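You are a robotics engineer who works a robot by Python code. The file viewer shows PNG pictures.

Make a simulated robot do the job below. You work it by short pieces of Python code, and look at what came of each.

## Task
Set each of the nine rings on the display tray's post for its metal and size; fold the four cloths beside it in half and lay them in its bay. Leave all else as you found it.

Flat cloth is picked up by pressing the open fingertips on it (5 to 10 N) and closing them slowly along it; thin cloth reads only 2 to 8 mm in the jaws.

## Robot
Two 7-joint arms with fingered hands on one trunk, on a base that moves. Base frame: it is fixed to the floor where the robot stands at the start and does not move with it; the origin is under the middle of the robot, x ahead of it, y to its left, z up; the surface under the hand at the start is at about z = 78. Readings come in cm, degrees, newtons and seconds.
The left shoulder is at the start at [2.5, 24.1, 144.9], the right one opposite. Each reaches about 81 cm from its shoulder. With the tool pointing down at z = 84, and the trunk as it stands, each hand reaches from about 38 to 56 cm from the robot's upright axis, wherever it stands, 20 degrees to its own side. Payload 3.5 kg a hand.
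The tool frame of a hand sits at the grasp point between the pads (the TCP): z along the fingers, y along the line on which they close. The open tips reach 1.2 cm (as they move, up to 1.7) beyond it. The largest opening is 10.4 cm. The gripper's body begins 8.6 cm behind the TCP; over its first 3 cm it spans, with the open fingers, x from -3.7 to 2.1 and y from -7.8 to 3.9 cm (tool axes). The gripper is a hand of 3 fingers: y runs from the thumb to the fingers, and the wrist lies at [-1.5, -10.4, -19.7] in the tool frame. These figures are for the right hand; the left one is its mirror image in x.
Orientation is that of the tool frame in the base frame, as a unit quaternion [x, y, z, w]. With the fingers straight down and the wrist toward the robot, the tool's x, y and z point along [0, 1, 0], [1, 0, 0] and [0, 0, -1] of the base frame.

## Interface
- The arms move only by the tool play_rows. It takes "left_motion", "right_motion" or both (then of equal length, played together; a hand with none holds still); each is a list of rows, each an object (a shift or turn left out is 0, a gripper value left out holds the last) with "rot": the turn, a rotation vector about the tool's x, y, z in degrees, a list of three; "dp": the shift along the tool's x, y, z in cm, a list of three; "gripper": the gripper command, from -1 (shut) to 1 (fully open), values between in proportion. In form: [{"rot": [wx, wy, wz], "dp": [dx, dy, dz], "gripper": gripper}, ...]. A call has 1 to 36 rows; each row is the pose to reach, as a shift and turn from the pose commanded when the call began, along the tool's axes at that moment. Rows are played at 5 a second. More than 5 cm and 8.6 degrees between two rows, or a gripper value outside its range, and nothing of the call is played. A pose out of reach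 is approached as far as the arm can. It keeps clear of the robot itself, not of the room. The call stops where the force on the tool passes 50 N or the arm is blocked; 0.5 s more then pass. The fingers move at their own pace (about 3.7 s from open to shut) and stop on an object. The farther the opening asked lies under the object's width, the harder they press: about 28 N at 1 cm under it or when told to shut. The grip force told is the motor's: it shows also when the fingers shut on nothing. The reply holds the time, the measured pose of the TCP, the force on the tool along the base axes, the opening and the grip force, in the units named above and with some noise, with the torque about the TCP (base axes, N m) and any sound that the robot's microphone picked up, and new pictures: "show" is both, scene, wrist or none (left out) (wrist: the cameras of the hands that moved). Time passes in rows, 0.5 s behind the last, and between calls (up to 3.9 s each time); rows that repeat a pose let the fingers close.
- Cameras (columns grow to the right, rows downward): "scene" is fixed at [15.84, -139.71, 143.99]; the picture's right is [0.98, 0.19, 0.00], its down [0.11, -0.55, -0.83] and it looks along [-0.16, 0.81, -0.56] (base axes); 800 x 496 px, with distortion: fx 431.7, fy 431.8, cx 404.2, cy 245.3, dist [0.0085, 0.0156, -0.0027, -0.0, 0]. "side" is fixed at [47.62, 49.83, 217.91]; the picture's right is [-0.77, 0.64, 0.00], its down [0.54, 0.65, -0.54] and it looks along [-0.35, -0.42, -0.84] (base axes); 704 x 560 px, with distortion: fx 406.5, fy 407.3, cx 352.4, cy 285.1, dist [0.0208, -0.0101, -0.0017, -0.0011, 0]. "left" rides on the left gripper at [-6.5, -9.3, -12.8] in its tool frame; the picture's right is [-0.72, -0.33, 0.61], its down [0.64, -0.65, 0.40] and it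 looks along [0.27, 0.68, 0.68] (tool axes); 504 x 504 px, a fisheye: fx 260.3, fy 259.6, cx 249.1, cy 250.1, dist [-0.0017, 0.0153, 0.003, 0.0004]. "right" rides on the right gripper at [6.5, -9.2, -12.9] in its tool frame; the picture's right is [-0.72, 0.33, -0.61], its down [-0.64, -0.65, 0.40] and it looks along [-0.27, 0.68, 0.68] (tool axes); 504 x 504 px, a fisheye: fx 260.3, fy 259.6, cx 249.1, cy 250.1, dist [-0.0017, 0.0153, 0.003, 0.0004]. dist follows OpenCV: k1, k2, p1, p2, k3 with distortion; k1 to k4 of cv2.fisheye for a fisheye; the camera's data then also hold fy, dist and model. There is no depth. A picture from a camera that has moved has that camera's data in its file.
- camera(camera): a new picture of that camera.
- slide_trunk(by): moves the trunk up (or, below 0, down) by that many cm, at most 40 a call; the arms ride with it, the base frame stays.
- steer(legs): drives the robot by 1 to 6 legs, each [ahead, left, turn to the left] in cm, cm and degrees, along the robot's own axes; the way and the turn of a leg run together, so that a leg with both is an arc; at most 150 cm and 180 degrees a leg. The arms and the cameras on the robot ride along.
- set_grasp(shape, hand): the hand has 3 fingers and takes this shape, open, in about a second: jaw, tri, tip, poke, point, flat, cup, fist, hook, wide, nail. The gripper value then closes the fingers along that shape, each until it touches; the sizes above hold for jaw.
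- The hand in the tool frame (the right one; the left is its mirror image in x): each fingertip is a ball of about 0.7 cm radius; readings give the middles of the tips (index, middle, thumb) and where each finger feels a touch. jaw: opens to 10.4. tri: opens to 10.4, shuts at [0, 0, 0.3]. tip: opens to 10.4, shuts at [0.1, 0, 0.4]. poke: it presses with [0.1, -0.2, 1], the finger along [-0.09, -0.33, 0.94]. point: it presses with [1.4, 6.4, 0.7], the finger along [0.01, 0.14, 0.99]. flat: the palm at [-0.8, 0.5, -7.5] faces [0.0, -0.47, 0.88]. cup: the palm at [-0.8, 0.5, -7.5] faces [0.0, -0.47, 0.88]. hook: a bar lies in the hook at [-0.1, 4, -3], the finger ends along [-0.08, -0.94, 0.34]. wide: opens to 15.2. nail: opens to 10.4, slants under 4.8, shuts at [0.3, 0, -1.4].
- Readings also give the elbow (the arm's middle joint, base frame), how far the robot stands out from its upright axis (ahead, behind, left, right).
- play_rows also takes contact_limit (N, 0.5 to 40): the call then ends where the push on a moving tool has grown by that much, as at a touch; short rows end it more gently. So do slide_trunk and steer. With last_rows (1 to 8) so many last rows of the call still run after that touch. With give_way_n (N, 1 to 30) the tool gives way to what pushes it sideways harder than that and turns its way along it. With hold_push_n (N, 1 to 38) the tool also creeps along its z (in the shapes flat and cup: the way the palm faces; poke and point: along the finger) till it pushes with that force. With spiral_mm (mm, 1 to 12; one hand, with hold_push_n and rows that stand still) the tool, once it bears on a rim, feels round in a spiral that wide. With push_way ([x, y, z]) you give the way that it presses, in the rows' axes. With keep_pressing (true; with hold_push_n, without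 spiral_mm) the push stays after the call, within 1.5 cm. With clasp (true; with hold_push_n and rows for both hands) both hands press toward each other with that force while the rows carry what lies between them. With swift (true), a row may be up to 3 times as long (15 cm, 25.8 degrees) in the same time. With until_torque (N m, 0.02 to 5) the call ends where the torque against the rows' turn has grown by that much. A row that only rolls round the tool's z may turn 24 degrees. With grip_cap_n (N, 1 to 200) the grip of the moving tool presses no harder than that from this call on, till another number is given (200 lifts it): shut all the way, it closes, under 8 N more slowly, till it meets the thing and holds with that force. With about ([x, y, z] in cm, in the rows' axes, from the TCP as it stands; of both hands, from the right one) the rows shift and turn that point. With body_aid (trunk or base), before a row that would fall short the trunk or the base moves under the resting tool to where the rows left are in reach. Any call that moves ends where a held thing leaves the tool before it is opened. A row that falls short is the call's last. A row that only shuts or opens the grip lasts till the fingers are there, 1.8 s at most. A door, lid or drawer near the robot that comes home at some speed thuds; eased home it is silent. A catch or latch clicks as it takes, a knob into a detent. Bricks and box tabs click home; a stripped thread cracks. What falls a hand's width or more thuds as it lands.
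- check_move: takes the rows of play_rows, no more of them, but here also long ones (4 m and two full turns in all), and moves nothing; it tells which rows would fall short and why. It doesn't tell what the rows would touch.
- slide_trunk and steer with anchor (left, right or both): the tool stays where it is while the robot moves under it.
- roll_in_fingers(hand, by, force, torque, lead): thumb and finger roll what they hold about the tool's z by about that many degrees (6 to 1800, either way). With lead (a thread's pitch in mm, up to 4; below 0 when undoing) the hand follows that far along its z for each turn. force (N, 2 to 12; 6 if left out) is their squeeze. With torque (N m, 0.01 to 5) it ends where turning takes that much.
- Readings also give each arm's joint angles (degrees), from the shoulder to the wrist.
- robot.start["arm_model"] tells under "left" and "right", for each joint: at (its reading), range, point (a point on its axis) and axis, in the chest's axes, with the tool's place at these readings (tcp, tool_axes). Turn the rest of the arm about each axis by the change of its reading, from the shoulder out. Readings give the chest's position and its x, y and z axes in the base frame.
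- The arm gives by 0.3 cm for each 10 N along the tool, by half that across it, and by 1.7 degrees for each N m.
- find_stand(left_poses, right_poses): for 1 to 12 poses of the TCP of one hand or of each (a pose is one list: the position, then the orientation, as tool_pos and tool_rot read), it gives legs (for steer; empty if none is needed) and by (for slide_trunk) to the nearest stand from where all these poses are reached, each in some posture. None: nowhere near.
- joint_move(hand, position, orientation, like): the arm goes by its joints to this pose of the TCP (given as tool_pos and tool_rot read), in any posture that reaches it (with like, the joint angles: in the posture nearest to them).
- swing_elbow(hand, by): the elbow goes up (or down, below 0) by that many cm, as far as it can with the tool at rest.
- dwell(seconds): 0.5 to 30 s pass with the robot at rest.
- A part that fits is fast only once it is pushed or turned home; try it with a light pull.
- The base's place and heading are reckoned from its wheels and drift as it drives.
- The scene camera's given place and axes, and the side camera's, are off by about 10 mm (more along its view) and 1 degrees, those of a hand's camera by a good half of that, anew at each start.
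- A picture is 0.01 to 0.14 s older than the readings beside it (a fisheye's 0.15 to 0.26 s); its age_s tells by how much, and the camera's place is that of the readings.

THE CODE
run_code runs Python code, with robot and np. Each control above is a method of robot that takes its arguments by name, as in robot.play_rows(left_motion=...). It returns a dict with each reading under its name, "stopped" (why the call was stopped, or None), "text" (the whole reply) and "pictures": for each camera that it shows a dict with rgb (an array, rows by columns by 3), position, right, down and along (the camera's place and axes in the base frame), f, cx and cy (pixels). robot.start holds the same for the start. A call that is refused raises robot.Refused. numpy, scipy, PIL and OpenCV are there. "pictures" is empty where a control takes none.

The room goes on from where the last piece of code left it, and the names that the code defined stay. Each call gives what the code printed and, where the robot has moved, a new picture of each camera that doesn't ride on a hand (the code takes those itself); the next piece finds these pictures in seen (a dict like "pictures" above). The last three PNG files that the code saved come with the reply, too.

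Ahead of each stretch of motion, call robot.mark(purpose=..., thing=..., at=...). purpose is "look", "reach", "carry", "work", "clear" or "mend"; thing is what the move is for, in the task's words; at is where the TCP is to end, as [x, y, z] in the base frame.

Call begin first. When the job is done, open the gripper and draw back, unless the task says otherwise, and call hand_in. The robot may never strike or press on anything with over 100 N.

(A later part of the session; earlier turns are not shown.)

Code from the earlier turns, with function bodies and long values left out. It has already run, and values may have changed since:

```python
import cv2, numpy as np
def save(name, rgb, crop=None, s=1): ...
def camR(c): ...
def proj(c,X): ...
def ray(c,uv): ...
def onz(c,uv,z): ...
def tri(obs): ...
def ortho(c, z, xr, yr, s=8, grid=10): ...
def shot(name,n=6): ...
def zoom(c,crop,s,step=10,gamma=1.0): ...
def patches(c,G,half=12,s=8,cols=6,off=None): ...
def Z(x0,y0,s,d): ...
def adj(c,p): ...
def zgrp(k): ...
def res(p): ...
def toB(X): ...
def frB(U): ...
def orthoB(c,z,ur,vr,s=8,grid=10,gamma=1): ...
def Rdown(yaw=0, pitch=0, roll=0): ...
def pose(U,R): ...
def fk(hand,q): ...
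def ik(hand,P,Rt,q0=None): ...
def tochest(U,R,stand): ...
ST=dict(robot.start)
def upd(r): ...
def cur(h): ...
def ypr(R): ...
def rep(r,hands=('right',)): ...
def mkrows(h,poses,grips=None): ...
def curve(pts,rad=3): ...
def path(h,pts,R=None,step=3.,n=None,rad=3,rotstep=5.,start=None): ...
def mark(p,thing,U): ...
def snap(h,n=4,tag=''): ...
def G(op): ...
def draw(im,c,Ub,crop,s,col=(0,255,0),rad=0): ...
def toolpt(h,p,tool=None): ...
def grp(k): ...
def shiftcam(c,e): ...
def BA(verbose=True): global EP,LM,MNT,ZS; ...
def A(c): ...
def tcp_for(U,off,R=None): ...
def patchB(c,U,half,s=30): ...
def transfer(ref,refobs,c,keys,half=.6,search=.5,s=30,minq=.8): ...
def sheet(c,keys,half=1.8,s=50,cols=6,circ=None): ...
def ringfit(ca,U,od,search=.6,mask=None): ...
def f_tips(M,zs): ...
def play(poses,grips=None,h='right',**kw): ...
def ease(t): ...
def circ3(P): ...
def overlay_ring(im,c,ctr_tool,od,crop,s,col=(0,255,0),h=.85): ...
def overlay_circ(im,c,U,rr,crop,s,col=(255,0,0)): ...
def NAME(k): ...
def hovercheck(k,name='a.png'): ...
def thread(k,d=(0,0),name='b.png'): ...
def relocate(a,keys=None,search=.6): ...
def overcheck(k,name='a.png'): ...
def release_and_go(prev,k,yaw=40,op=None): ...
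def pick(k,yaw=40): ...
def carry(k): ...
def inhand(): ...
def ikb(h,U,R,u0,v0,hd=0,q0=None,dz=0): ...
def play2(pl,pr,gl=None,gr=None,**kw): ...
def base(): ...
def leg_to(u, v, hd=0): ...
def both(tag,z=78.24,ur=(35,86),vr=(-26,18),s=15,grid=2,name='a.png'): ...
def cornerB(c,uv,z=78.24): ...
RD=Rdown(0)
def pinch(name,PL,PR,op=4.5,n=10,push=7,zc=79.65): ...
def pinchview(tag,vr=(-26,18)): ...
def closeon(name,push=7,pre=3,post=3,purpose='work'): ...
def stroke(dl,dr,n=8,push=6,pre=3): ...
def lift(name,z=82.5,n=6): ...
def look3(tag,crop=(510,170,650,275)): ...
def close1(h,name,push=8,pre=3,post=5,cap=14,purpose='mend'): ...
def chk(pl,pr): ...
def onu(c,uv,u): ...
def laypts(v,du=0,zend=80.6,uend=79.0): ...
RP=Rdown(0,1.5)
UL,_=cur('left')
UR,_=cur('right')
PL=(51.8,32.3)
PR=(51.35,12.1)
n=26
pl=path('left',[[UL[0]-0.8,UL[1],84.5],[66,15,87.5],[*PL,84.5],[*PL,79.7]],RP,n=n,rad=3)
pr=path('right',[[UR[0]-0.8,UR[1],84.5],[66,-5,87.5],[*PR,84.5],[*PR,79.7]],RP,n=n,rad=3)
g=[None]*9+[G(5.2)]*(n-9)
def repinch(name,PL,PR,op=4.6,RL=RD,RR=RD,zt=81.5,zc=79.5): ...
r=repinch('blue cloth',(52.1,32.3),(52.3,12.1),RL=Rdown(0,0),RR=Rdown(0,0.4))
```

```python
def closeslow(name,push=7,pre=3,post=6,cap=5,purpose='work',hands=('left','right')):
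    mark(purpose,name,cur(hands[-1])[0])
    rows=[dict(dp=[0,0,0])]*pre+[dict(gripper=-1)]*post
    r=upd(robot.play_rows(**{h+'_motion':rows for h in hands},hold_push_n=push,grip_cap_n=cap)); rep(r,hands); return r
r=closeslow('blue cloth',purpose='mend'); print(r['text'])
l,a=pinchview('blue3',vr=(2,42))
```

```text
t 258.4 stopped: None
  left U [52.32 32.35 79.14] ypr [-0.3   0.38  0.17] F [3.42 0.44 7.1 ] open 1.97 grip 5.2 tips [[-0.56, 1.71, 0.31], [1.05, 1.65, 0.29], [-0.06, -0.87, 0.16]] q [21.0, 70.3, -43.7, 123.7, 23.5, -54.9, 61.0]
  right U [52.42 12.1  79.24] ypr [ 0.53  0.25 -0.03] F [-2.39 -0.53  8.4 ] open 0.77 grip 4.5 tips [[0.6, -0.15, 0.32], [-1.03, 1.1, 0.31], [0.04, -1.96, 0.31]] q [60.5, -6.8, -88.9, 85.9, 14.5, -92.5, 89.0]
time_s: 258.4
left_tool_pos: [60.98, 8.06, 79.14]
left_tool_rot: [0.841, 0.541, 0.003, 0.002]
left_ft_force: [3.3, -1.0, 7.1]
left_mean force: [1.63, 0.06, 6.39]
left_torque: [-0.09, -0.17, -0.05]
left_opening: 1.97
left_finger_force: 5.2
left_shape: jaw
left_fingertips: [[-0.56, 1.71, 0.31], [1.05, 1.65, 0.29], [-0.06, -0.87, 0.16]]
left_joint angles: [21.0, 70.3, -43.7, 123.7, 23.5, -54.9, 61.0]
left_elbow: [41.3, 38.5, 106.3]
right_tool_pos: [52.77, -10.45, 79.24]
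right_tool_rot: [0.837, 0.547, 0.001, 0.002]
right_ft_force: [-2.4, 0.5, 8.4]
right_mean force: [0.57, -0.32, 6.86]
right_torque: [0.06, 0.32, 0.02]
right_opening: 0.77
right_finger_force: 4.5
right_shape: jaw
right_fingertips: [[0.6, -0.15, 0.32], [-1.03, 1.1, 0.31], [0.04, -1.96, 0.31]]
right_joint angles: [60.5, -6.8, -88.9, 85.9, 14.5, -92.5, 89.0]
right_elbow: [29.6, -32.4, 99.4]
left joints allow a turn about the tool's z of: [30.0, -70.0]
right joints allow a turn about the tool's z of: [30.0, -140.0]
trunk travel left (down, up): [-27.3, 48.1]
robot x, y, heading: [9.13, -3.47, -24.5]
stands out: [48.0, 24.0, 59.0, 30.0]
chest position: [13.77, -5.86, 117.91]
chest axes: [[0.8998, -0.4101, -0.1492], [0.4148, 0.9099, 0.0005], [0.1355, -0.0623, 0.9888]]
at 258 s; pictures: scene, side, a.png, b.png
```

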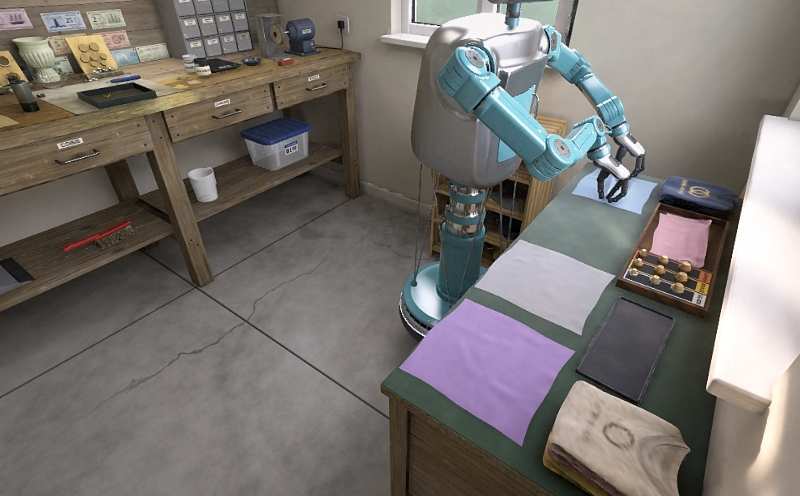

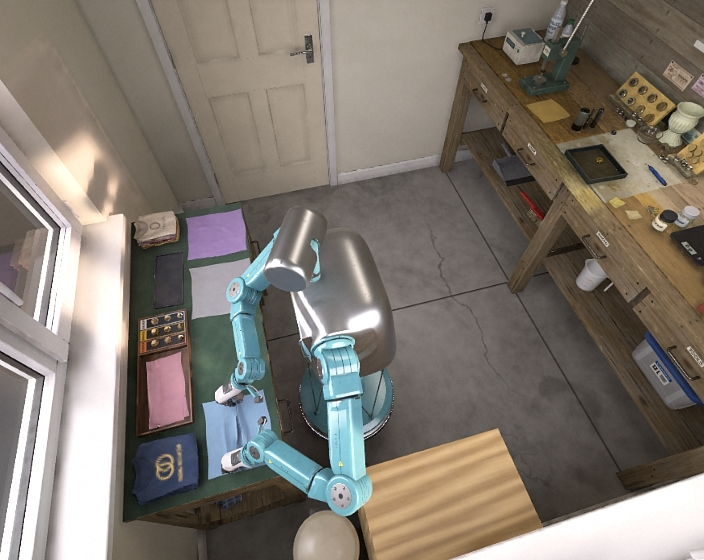

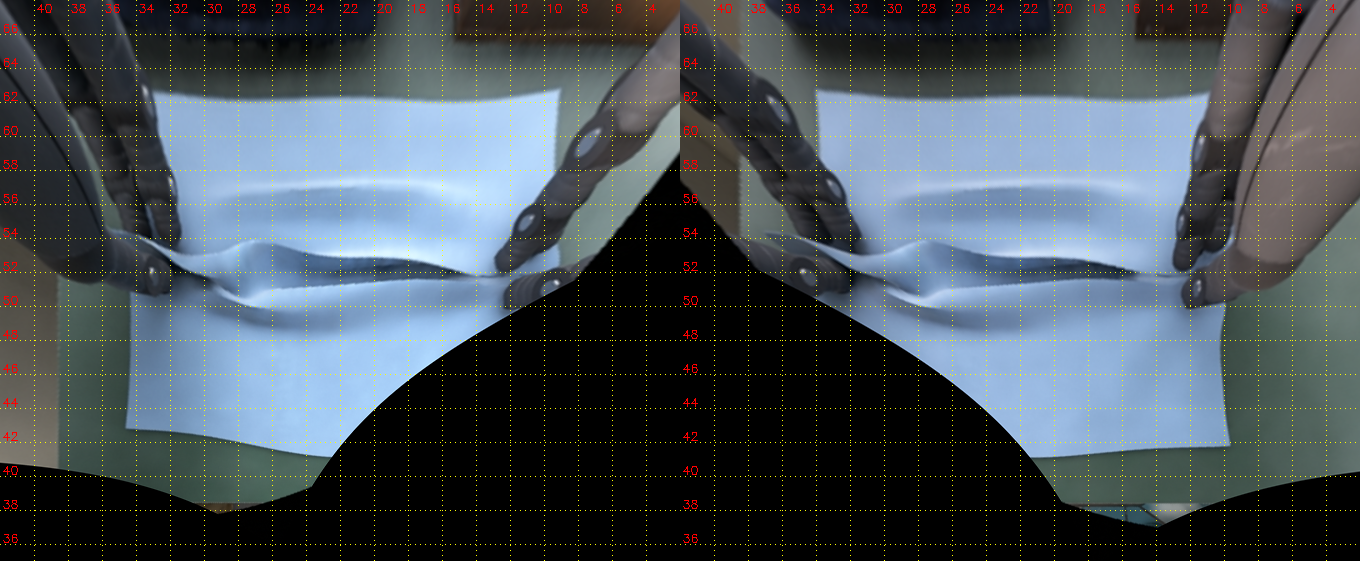

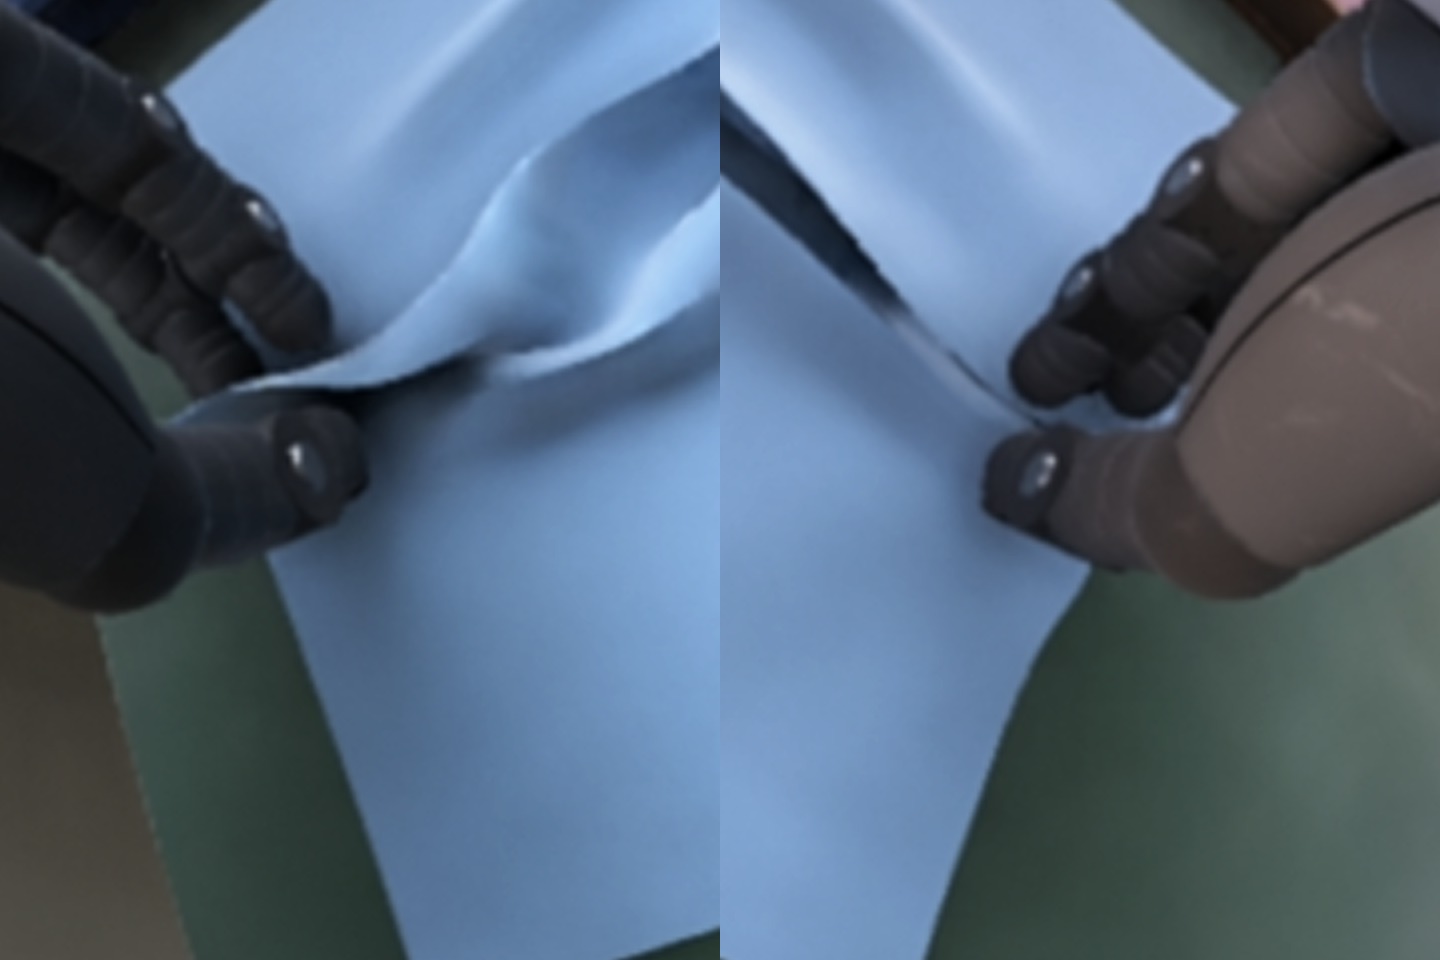

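```python
mark('work','blue cloth',cur('right')[0])
rows=[dict(gripper=-1)]*4
r=upd(robot.play_rows(left_motion=rows,right_motion=rows,grip_cap_n=13)); rep(r,('left','right'))
l,a=pinchview('blue4',vr=(2,42))
```

```text
t 259.6 stopped: None
  left U [52.3  32.37 79.07] ypr [-0.3   0.16  0.03] F [ 3.93 -0.21  5.7 ] open 1.45 grip 12.7 tips [[-0.48, 1.4, 0.22], [1.17, 1.22, 0.39], [-0.16, 0.04, -0.11]] q [21.1, 70.3, -43.7, 123.7, 23.7, -54.9, 60.9]
  right U [52.44 12.13 79.17] ypr [ 0.53  0.25 -0.03] F [-1.85  0.7   6.  ] open 0.0 grip 13.0 tips [[0.66, -0.48, 0.09], [-1.0, 0.02, 0.16], [-0.18, -1.07, 0.23]] q [60.5, -6.9, -88.9, 85.8, 14.5, -92.4, 89.0]
at 260 s; pictures: scene, side, a.png, b.png
```

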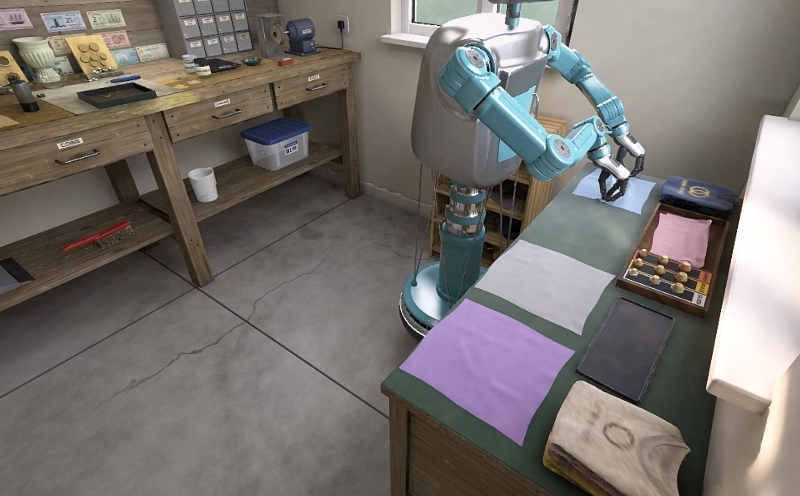

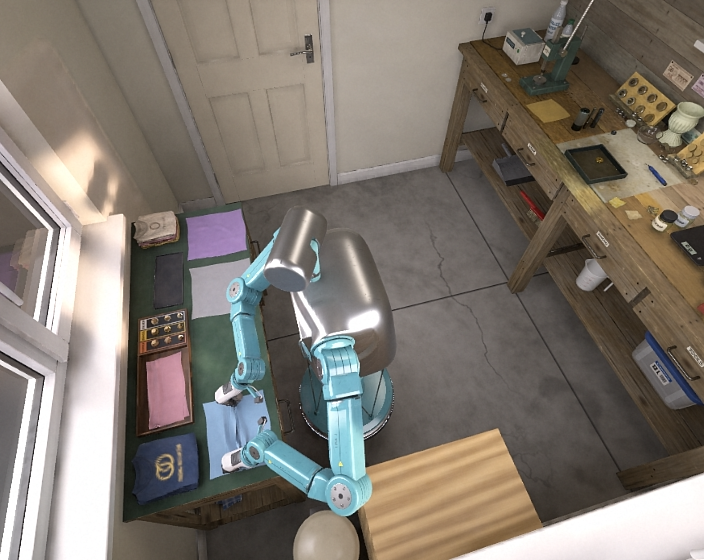

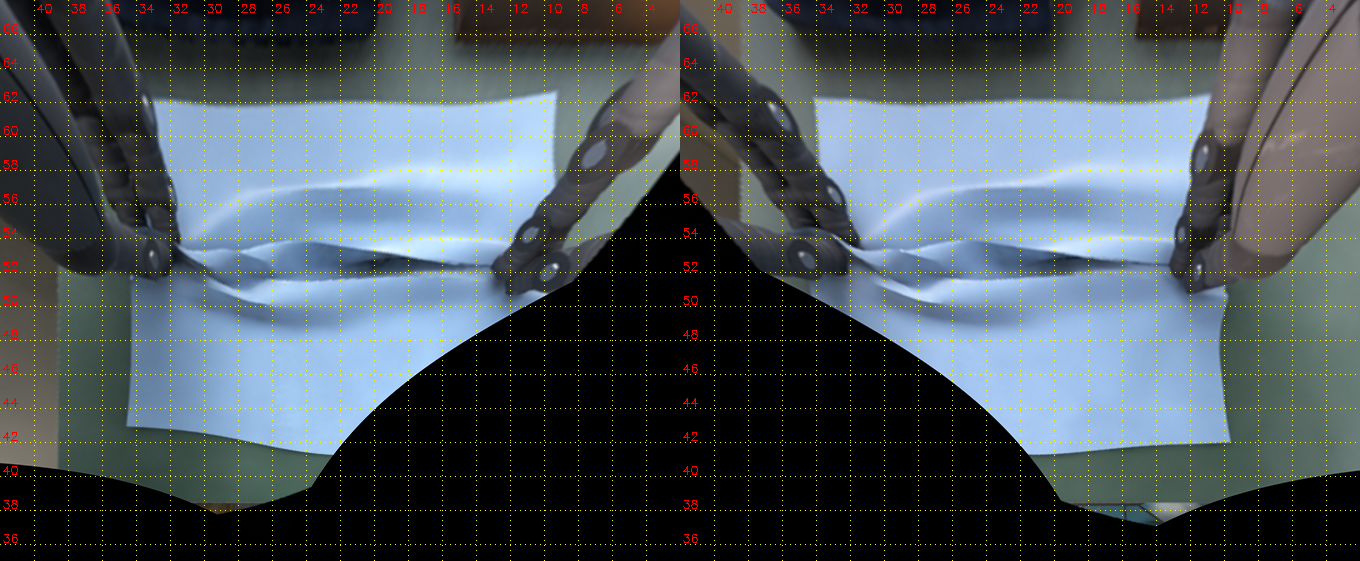

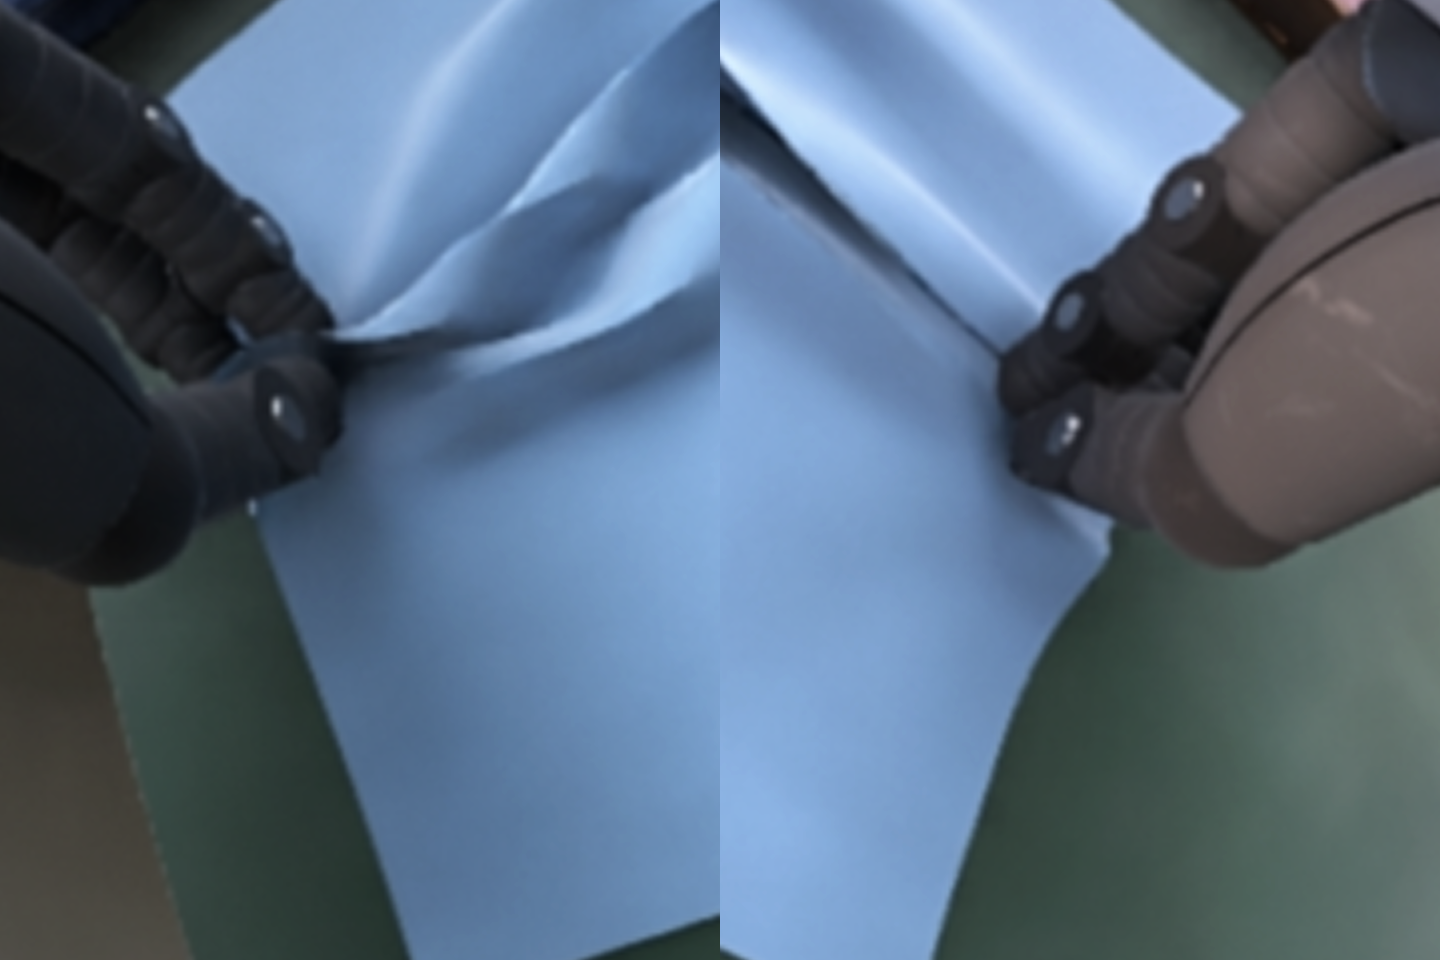

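```python
r=lift('blue cloth',z=83.3,n=7)
l,a,sc=look3('bluelift',crop=(550,120,690,235))
```

```text
t 260.9 stopped: stopped in row 5 (right hand): the held thing left the tool; the commanded pose is now the measured one
  left U [52.04 32.39 81.61] ypr [-0.2  -0.41 -0.01] F [ 0.2   0.53 -1.3 ] open 1.38 grip 12.8 tips [[-0.48, 1.4, 0.22], [1.08, 1.19, 0.2], [-0.16, 0.04, -0.11]] q [22.7, 73.1, -42.1, 127.3, 28.2, -57.7, 60.5]
  right U [52.5  12.03 81.84] ypr [-0.14  0.35 -0.09] F [0.46 0.2  0.9 ] open 0.0 grip 12.8 tips [[0.75, -0.45, 0.2], [-0.97, 0.0, 0.1], [-0.16, -1.0, 0.22]] q [62.1, -6.9, -86.5, 89.0, 15.8, -96.6, 88.0]
at 261 s; pictures: scene, side, b.png, c.png
```

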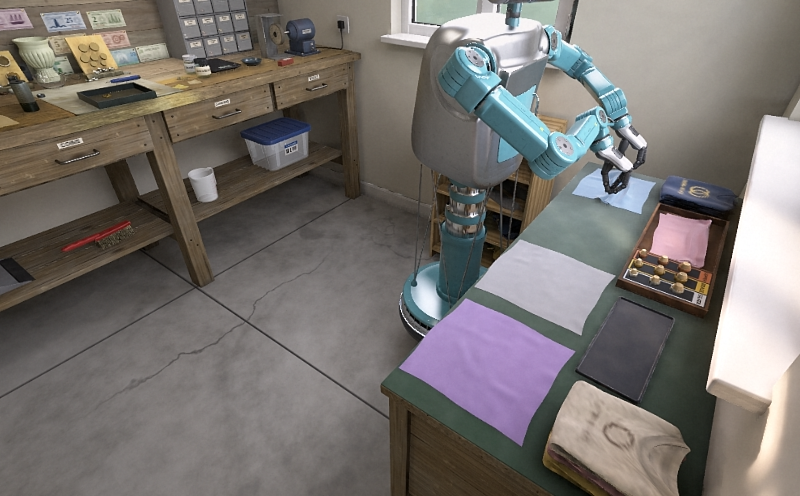

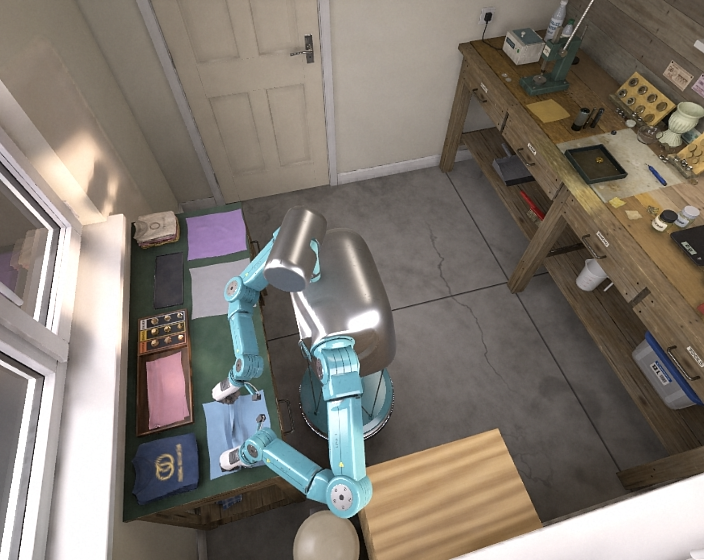

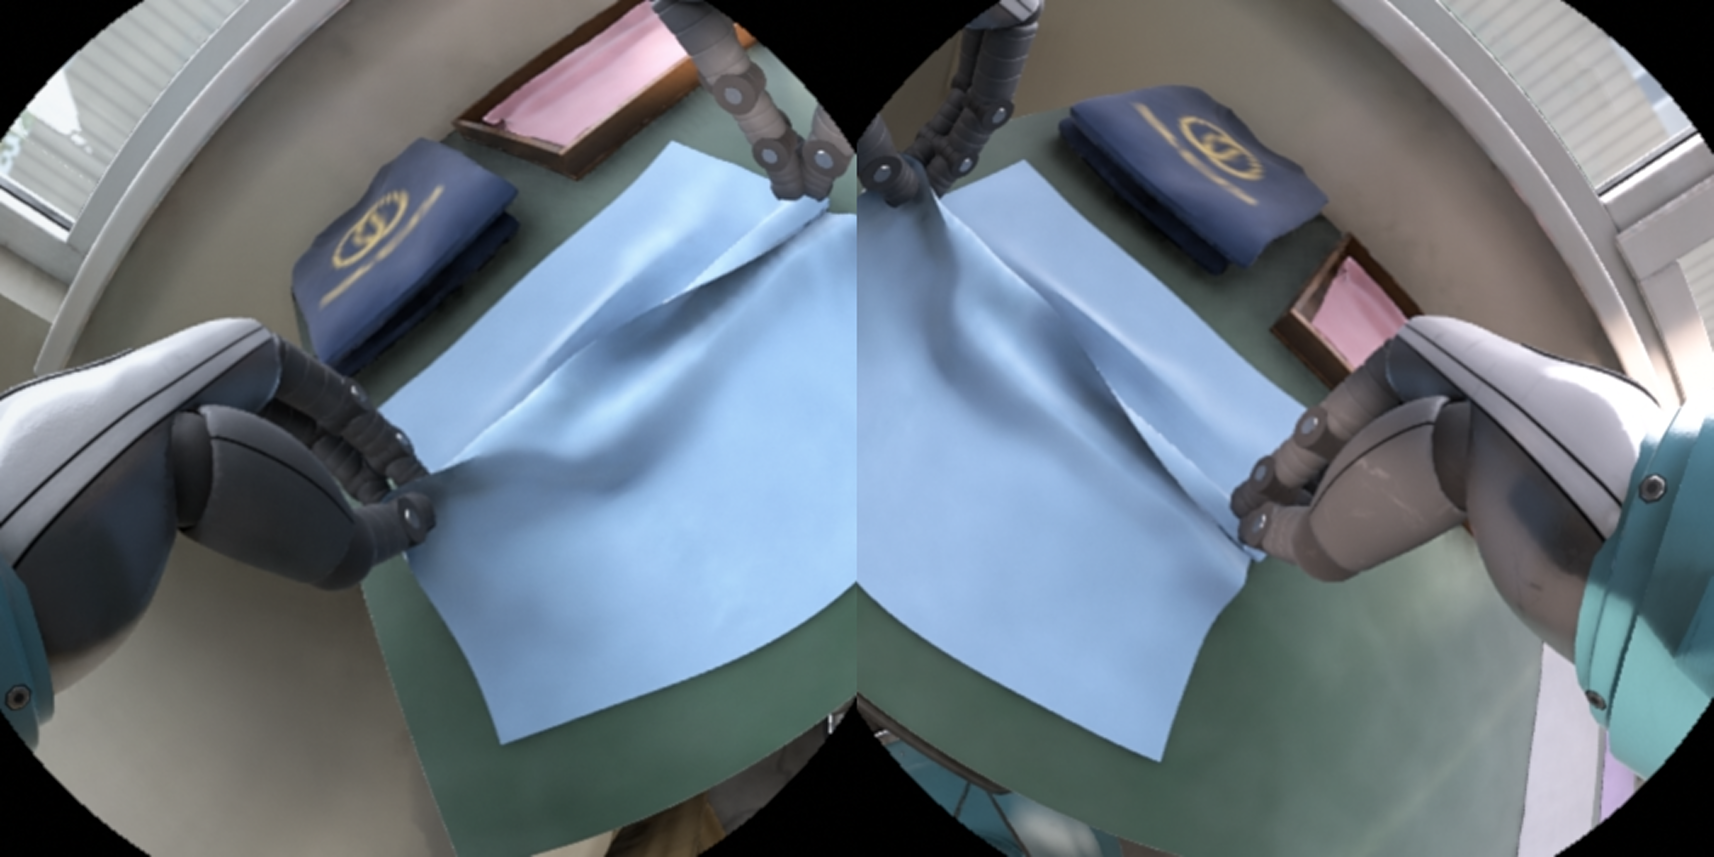

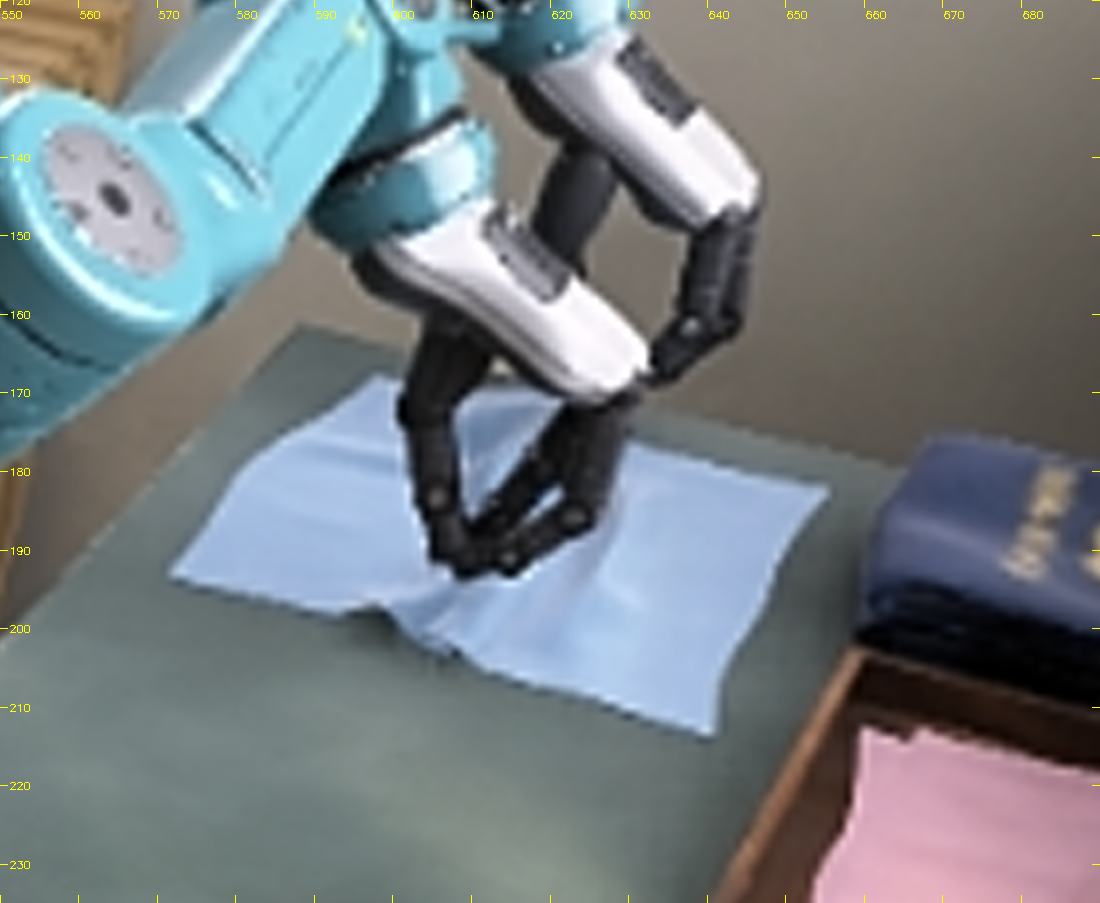

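```python
l,a=both('blue5',ur=(35,68),vr=(2,42),s=17)
save('b.png',np.hstack([zoom(l,(380,70,504,190),6,gamma=1.4,step=0)[:720],zoom(a,(140,220,264,400),4,gamma=1.4,step=0)[:720]]))
sc=shot('scene',12); sc['name']='scene'; save('c.png',zoom(sc,(570,175,650,220),14,gamma=1.3))
```

```text
at 261 s; pictures: a.png, b.png, c.png
```

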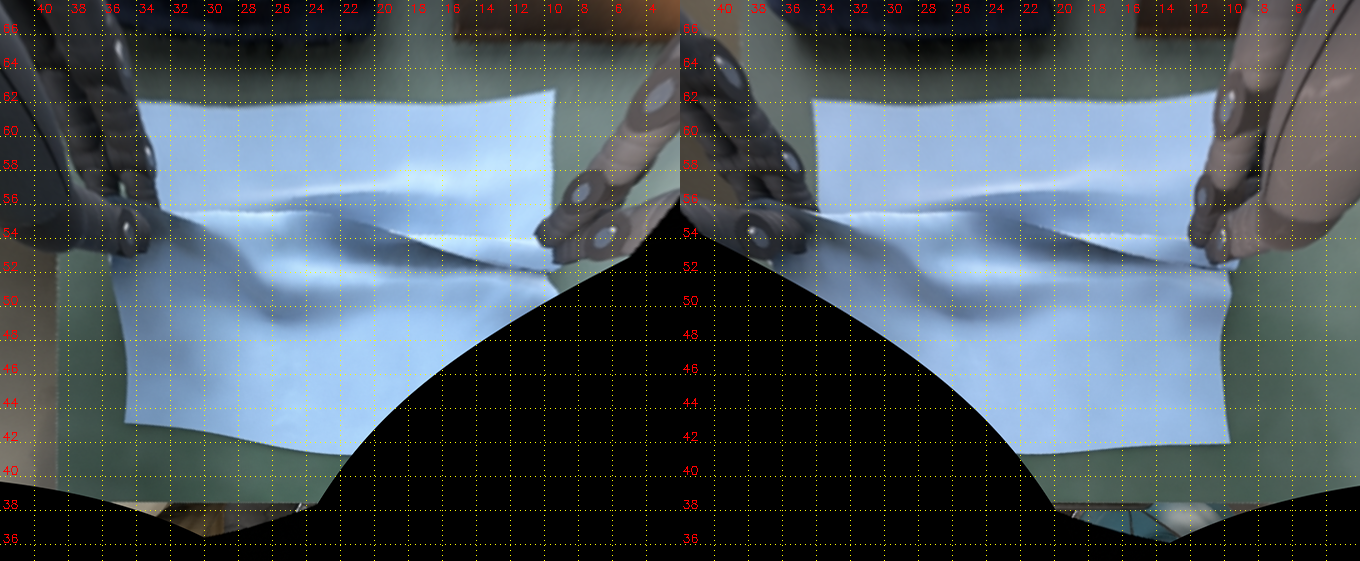

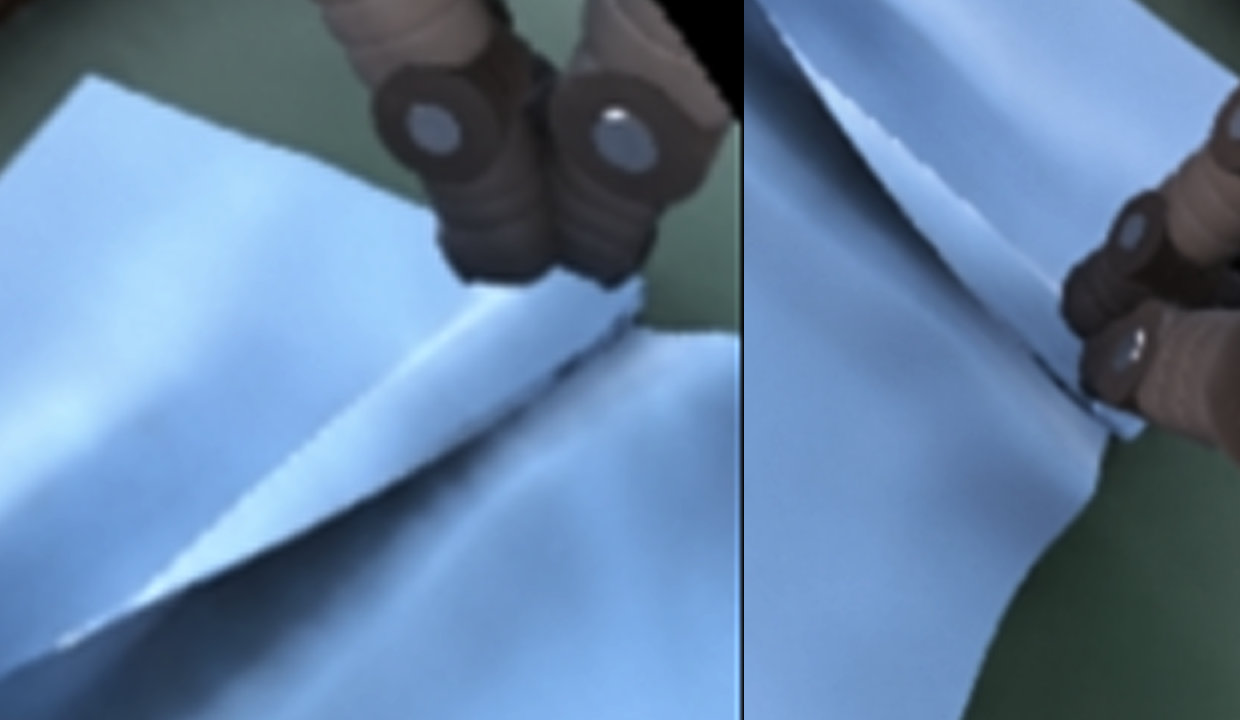

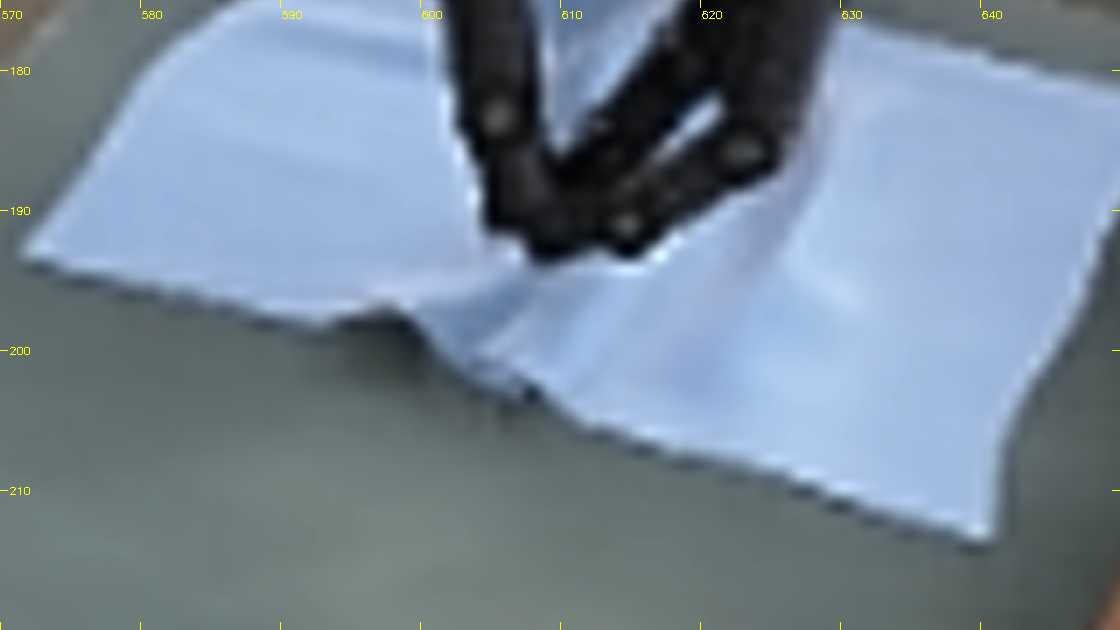

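```python
mark('mend','blue cloth',[52.1,12.0,79.3])
n=7
r=play(path('right',[[52.1,12.0,81.5],[52.1,12.0,79.45]],RD,n=n,rad=0.5),[G(3.7)]*n,h='right'); rep(r,('left','right'))
rows=[dict(dp=[0,0,0])]*3+[dict(gripper=G(o)) for o in (4.2,4.7,5.2,5.7,6.2,6.7,7.2,7.6)]
r=upd(robot.play_rows(right_motion=rows,hold_push_n=6)); rep(r,('left','right'))
l,a=pinchview('blue6',vr=(2,42))
```

```text
t 263.4 stopped: None
  left U [52.04 32.39 81.62] ypr [-0.2  -0.41 -0.01] F [ 0.17  0.84 -1.6 ] open 1.38 grip 13.3 tips [[-0.48, 1.4, 0.22], [1.08, 1.19, 0.2], [-0.16, 0.04, -0.11]] q [22.7, 73.1, -42.1, 127.3, 28.1, -57.7, 60.5]
  right U [52.12 12.   79.48] ypr [-0.14  0.35 -0.09] F [0.56 0.47 1.3 ] open 3.66 grip 0.0 tips [[0.64, 2.59, 0.44], [-1.15, 2.55, 0.41], [-0.05, -2.61, 0.23]] q [59.9, -6.9, -88.2, 86.9, 13.8, -94.1, 88.9]
t 266.4 stopped: None
  left U [52.   32.39 81.63] ypr [-0.2  -0.25  0.03] F [ 0.16  0.62 -1.4 ] open 1.38 grip 13.7 tips [[-0.48, 1.4, 0.22], [1.08, 1.19, 0.2], [-0.16, 0.04, -0.11]] q [22.7, 73.1, -42.1, 127.3, 28.1, -57.7, 60.5]
  right U [52.   12.08 79.2 ] ypr [-0.14 -0.    0.  ] F [-3.24  0.63  6.1 ] open 7.41 grip 0.0 tips [[0.65, 4.52, 0.42], [-1.06, 4.67, 0.29], [-0.07, -4.63, 0.37]] q [59.5, -6.9, -88.2, 86.5, 13.6, -93.6, 88.9]
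at 266 s; pictures: scene, side, a.png, b.png
```

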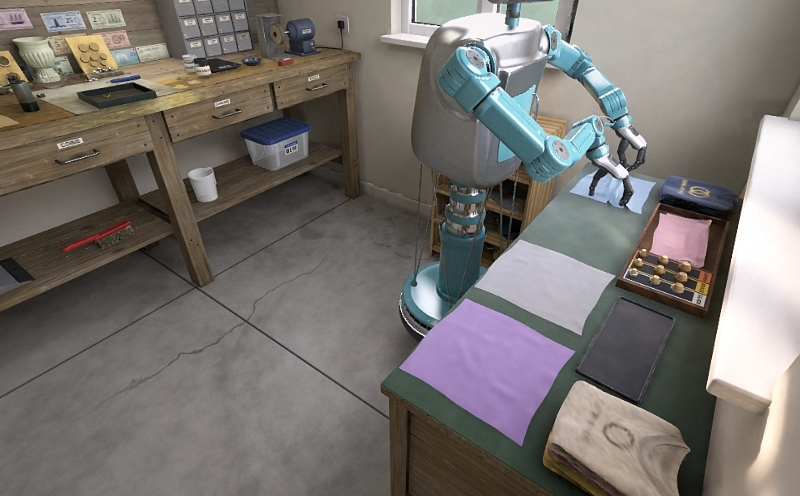

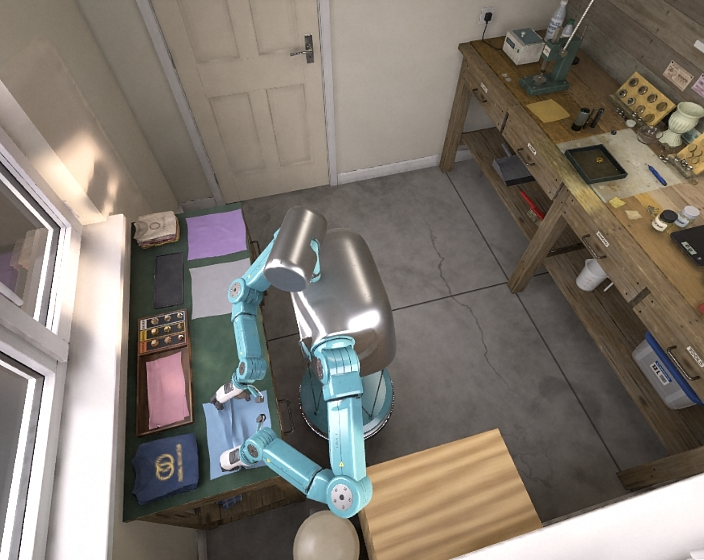

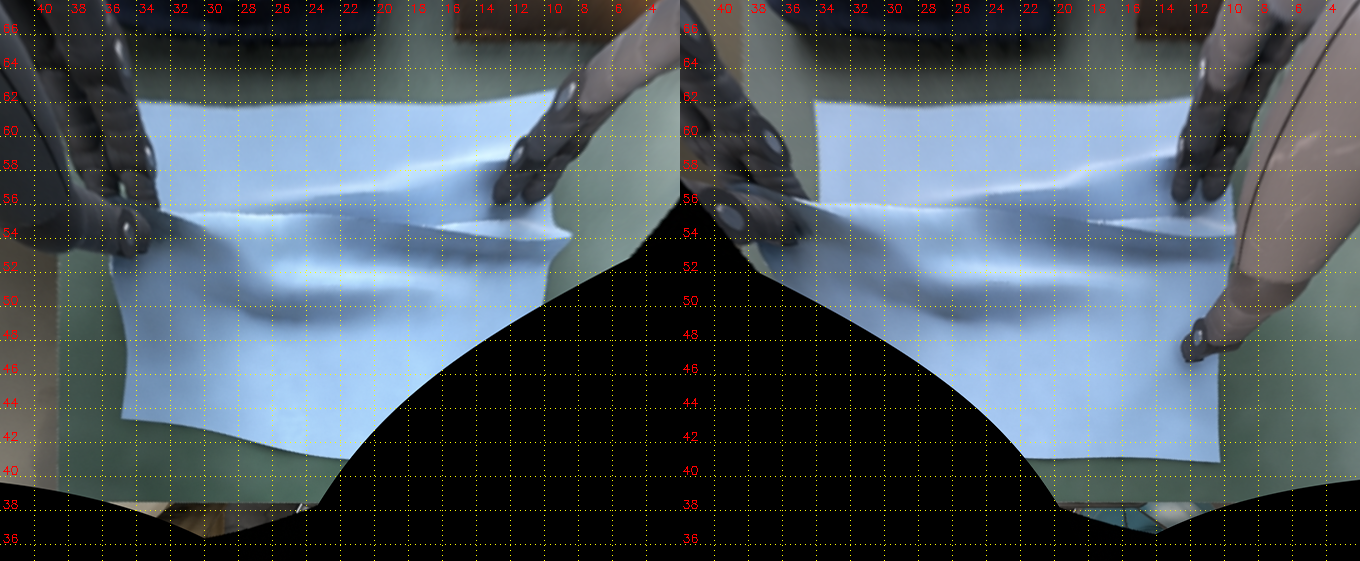

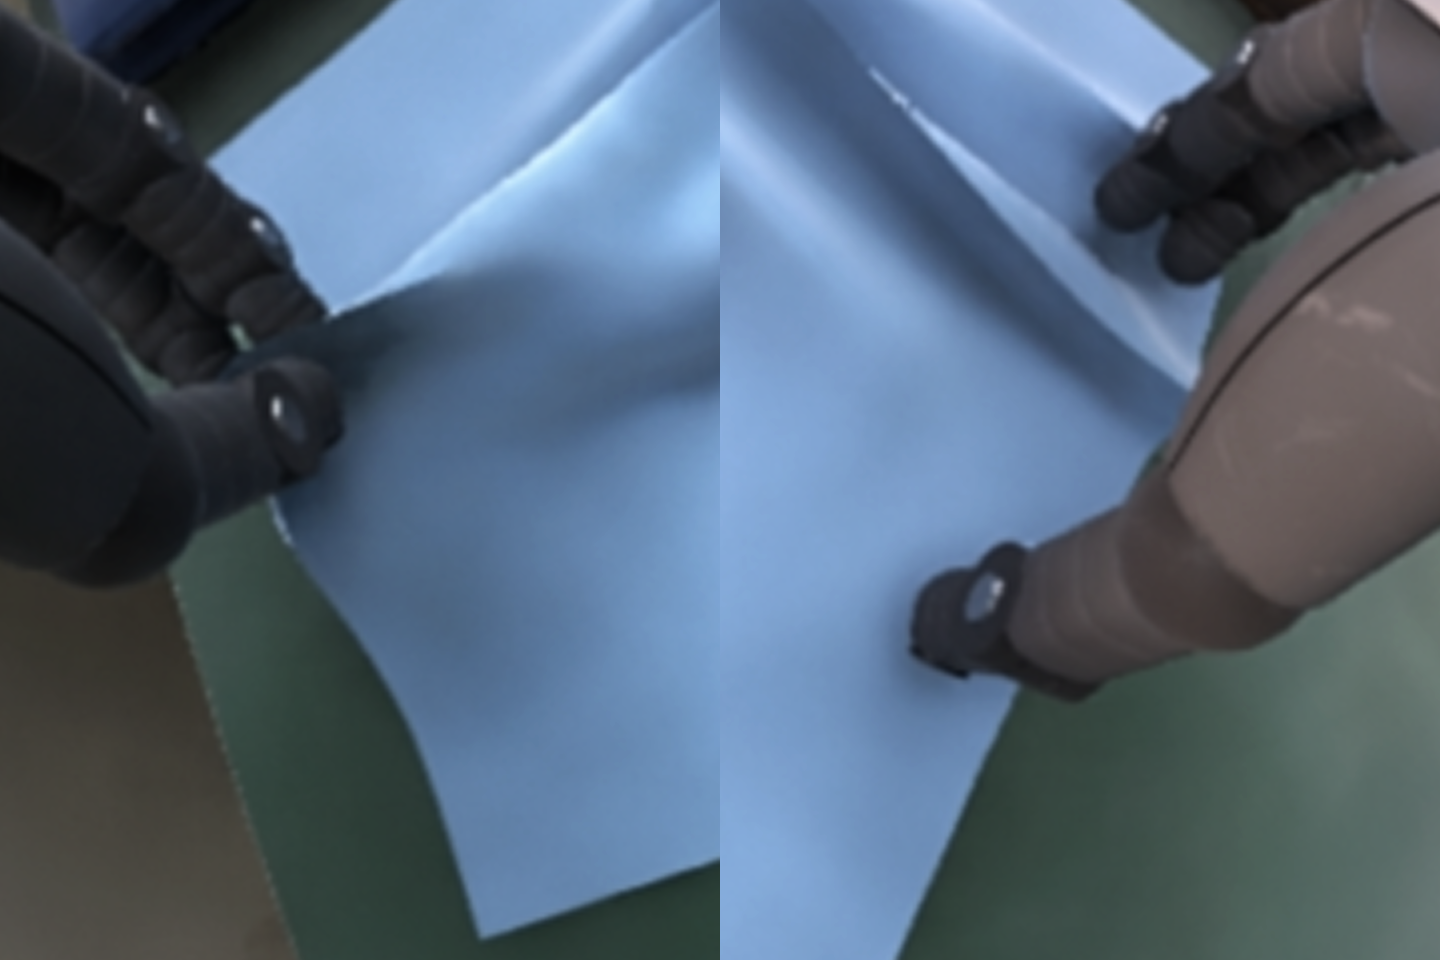

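```python
mark('mend','blue cloth',[52.8,12.1,79.3])
p1=path('right',[[52.2,12.1,80.7],[52.85,12.1,80.8]],Rdown(0,0.5),n=6,rad=0.4); p2=path('right',[[52.85,12.1,79.7]],Rdown(0,0.5),n=5,start=p1[-1])
r=play(p1+p2,[None]*2+[G(3.8)]*9,h='right'); rep(r,('right',))
l,a=pinchview('blue7',vr=(2,42))
```

```text
t 268.9 stopped: None
  right U [52.96 12.01 79.47] ypr [-0.14  0.1  -0.06] F [0.36 0.16 1.6 ] open 3.94 grip 0.0 tips [[0.59, 2.59, 0.41], [-1.13, 2.57, 0.44], [-0.03, -2.72, 0.32]] q [59.9, -6.9, -87.1, 85.4, 13.8, -92.8, 87.6]
at 269 s; pictures: scene, side, a.png, b.png
```

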